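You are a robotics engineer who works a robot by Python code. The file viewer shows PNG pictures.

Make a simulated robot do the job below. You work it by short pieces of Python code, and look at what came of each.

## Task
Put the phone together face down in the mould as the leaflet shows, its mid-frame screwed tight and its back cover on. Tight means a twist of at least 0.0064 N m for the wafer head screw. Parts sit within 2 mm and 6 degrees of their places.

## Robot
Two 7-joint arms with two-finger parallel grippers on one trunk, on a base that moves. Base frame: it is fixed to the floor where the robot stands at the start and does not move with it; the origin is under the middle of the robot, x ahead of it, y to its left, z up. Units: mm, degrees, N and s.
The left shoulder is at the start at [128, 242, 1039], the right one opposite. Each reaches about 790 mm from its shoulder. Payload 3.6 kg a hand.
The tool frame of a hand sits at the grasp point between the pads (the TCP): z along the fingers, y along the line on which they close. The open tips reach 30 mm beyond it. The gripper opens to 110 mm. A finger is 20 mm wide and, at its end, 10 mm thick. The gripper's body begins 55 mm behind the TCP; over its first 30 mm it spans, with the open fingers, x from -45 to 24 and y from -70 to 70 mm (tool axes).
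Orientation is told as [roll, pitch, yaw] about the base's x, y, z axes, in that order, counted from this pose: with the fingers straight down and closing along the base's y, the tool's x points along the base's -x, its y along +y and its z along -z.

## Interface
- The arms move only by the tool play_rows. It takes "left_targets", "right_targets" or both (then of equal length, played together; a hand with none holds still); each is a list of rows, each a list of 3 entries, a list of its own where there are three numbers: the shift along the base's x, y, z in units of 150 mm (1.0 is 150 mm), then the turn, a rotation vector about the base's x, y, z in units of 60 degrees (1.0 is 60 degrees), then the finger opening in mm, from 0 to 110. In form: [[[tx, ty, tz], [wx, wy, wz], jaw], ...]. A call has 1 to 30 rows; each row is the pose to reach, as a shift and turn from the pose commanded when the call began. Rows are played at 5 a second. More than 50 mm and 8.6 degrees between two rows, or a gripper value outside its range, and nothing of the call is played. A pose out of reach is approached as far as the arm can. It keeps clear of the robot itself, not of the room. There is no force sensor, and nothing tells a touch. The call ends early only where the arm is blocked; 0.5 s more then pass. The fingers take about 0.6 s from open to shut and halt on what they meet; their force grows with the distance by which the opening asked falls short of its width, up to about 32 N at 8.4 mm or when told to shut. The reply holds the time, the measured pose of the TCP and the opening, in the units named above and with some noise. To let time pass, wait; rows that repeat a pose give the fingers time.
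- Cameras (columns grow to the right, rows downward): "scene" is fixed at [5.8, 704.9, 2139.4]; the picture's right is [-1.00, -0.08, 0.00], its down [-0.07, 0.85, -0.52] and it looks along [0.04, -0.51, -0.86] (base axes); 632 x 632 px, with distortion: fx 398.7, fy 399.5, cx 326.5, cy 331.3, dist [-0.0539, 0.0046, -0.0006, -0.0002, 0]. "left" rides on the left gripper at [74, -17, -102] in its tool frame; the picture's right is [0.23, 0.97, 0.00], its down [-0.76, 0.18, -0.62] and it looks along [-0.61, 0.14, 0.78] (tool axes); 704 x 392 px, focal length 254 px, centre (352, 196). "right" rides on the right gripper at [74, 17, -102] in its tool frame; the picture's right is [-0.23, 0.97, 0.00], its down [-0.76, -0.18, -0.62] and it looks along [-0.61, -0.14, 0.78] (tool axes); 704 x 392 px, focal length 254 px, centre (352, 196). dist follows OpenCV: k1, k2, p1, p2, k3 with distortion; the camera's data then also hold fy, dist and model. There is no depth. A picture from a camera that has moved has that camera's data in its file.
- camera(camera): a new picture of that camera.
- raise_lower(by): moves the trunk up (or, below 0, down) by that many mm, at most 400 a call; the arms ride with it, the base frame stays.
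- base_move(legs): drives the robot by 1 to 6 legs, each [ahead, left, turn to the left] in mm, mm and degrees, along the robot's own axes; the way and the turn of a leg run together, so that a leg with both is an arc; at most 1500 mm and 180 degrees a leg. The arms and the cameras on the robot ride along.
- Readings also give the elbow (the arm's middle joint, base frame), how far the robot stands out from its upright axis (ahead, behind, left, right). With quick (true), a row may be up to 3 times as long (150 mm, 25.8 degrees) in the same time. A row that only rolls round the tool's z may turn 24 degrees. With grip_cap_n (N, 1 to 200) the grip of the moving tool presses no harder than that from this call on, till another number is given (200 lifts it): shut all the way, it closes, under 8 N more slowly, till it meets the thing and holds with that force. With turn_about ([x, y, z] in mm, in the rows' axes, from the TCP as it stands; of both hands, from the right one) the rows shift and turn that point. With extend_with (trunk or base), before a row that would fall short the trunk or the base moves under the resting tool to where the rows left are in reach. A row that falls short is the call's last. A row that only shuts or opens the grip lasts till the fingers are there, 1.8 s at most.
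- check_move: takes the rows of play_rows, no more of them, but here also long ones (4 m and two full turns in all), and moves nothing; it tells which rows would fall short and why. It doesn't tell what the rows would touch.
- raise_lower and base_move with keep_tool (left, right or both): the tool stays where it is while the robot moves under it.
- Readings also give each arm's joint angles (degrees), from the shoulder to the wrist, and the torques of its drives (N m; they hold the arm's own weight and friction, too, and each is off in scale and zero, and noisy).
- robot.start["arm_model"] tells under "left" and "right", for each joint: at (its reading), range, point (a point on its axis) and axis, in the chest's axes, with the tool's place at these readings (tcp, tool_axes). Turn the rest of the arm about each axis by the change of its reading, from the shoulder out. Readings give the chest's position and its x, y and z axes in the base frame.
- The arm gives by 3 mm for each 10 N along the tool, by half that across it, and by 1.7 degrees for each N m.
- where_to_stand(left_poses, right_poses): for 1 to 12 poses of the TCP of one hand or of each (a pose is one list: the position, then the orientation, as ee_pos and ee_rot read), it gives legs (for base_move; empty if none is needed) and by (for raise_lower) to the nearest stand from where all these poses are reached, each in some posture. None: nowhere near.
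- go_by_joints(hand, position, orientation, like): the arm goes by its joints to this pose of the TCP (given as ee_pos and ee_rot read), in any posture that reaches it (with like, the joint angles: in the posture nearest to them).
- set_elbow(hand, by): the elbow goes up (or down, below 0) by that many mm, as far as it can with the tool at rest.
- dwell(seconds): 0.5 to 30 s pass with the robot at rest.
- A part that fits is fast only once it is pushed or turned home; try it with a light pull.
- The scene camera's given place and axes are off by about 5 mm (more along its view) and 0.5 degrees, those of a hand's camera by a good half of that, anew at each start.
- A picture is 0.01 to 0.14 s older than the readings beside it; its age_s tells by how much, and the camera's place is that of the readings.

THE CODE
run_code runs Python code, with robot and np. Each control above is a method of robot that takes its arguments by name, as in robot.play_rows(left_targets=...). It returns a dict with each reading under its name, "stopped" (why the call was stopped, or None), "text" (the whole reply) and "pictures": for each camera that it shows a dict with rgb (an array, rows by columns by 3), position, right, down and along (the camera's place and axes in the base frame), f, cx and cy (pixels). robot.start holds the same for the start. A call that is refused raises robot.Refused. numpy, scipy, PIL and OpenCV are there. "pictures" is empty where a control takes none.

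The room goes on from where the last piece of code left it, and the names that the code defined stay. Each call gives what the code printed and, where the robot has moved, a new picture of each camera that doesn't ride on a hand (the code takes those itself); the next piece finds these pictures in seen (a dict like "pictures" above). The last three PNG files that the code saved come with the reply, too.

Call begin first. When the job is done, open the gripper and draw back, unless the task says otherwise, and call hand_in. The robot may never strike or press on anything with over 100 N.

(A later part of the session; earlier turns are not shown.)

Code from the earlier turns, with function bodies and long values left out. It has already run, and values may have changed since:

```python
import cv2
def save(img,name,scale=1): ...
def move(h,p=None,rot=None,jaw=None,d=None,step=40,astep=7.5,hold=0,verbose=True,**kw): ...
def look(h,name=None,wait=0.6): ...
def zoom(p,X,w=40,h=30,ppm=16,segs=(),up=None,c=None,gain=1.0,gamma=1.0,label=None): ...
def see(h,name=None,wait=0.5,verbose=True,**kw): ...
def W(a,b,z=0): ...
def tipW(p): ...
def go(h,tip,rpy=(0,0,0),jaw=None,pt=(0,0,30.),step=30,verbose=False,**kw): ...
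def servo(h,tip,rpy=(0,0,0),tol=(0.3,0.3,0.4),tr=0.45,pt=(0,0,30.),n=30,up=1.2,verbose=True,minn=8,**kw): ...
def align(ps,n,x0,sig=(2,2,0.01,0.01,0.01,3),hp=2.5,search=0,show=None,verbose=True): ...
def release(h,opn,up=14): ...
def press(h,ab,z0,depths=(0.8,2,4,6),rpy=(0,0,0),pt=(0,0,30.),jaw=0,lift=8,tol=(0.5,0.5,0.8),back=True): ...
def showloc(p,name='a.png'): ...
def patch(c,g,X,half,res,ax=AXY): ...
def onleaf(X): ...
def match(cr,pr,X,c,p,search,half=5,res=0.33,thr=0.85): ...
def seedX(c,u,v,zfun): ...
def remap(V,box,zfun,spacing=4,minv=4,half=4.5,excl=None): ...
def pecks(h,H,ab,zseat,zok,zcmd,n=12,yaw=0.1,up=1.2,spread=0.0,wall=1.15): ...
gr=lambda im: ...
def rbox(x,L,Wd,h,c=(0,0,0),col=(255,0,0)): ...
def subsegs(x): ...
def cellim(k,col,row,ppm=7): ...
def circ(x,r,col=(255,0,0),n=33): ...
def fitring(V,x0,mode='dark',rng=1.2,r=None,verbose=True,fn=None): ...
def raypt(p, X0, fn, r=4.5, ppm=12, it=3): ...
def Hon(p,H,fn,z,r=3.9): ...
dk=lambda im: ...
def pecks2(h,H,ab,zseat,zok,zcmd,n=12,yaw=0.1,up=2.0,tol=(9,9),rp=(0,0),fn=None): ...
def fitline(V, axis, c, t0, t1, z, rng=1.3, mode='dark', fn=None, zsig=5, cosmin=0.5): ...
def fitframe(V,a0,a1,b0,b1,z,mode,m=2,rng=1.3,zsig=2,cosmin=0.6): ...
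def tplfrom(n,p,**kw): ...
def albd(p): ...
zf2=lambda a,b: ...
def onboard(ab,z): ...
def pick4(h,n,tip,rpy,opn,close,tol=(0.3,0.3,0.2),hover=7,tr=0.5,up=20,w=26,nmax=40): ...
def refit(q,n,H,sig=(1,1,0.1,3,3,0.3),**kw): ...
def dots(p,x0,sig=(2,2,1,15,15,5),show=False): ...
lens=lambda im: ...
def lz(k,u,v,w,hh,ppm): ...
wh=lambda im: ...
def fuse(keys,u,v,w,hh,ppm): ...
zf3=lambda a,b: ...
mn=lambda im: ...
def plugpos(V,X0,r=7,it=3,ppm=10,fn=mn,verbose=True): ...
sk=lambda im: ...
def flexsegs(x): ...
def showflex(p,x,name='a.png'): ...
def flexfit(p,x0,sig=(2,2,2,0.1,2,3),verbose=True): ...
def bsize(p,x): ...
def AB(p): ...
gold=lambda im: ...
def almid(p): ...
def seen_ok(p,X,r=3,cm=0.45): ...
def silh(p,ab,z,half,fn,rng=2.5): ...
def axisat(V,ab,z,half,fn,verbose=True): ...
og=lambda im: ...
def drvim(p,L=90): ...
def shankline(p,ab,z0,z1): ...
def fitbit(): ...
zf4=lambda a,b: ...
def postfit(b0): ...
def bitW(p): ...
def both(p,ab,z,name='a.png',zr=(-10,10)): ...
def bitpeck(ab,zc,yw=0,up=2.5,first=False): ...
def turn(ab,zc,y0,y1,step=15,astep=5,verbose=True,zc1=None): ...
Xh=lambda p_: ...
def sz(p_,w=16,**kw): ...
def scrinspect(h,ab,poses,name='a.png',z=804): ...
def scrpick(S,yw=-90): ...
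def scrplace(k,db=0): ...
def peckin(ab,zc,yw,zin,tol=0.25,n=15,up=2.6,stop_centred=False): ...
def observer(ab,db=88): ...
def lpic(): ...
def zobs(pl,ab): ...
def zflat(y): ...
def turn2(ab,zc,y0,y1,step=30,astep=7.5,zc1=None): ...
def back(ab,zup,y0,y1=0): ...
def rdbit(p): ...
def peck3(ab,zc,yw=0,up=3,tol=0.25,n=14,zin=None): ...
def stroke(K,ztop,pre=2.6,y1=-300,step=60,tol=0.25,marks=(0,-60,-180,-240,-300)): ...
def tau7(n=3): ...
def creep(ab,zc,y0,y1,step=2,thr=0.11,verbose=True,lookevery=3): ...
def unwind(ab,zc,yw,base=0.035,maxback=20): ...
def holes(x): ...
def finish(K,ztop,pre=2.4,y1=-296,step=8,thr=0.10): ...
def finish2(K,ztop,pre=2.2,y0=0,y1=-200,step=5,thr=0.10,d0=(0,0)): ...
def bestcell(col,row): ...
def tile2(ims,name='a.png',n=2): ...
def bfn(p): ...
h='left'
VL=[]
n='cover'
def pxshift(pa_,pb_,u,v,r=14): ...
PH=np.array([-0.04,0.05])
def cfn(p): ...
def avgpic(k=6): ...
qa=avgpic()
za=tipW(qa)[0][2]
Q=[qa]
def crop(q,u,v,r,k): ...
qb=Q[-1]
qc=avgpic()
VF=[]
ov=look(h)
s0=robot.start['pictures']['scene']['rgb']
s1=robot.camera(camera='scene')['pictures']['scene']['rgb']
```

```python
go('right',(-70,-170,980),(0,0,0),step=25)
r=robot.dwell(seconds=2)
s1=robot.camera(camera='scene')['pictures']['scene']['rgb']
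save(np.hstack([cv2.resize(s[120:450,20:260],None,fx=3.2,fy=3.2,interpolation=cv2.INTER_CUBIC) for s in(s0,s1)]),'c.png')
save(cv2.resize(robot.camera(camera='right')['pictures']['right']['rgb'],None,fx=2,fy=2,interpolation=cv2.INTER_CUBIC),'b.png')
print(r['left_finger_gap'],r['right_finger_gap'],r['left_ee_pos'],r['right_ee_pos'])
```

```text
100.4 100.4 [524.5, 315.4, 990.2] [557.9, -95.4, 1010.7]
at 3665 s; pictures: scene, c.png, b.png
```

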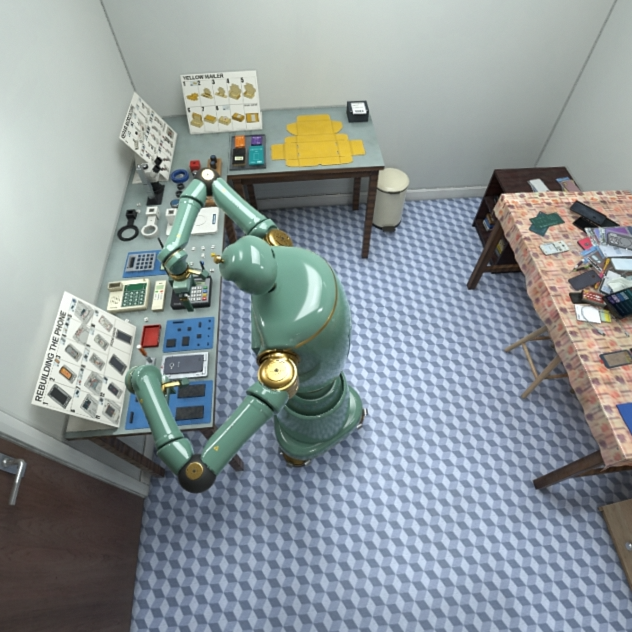

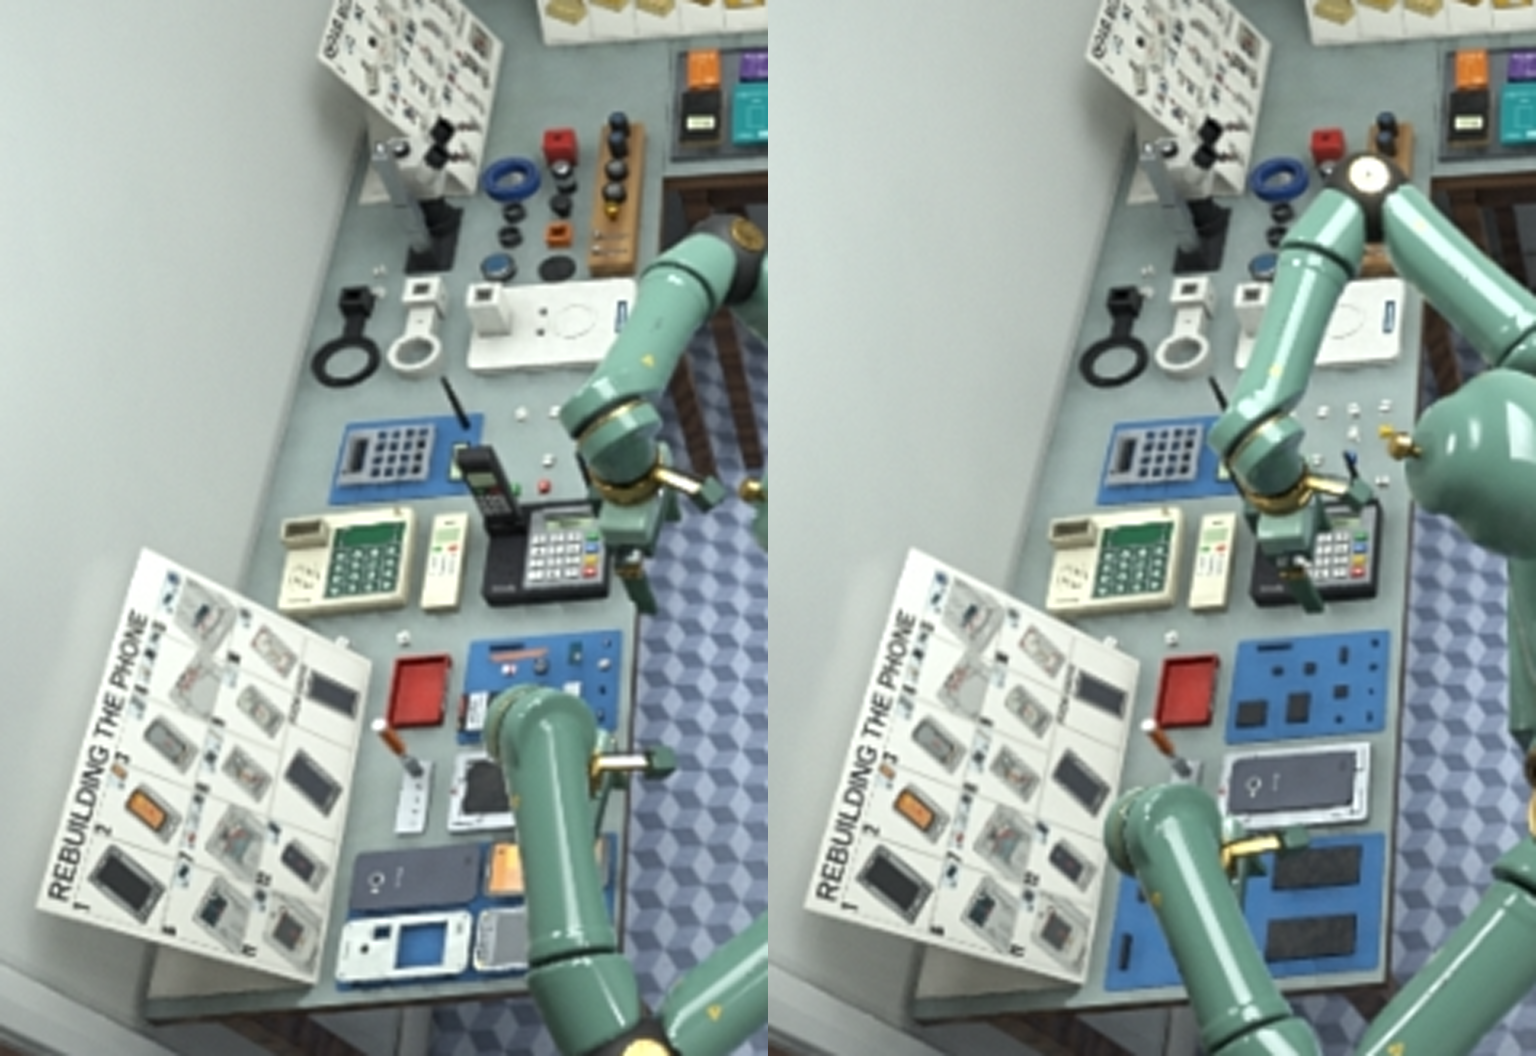

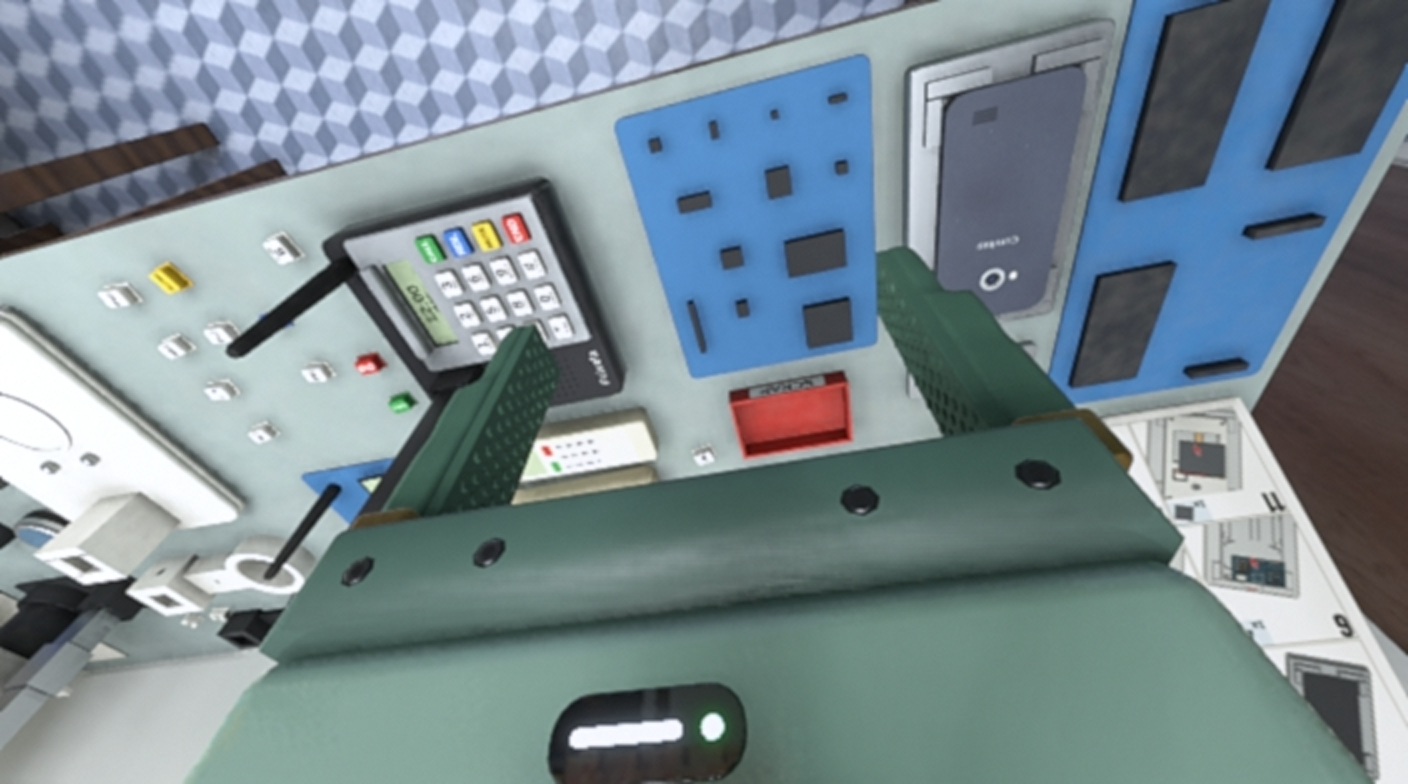

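Request:
hand_in()

```text
Handed in.
```

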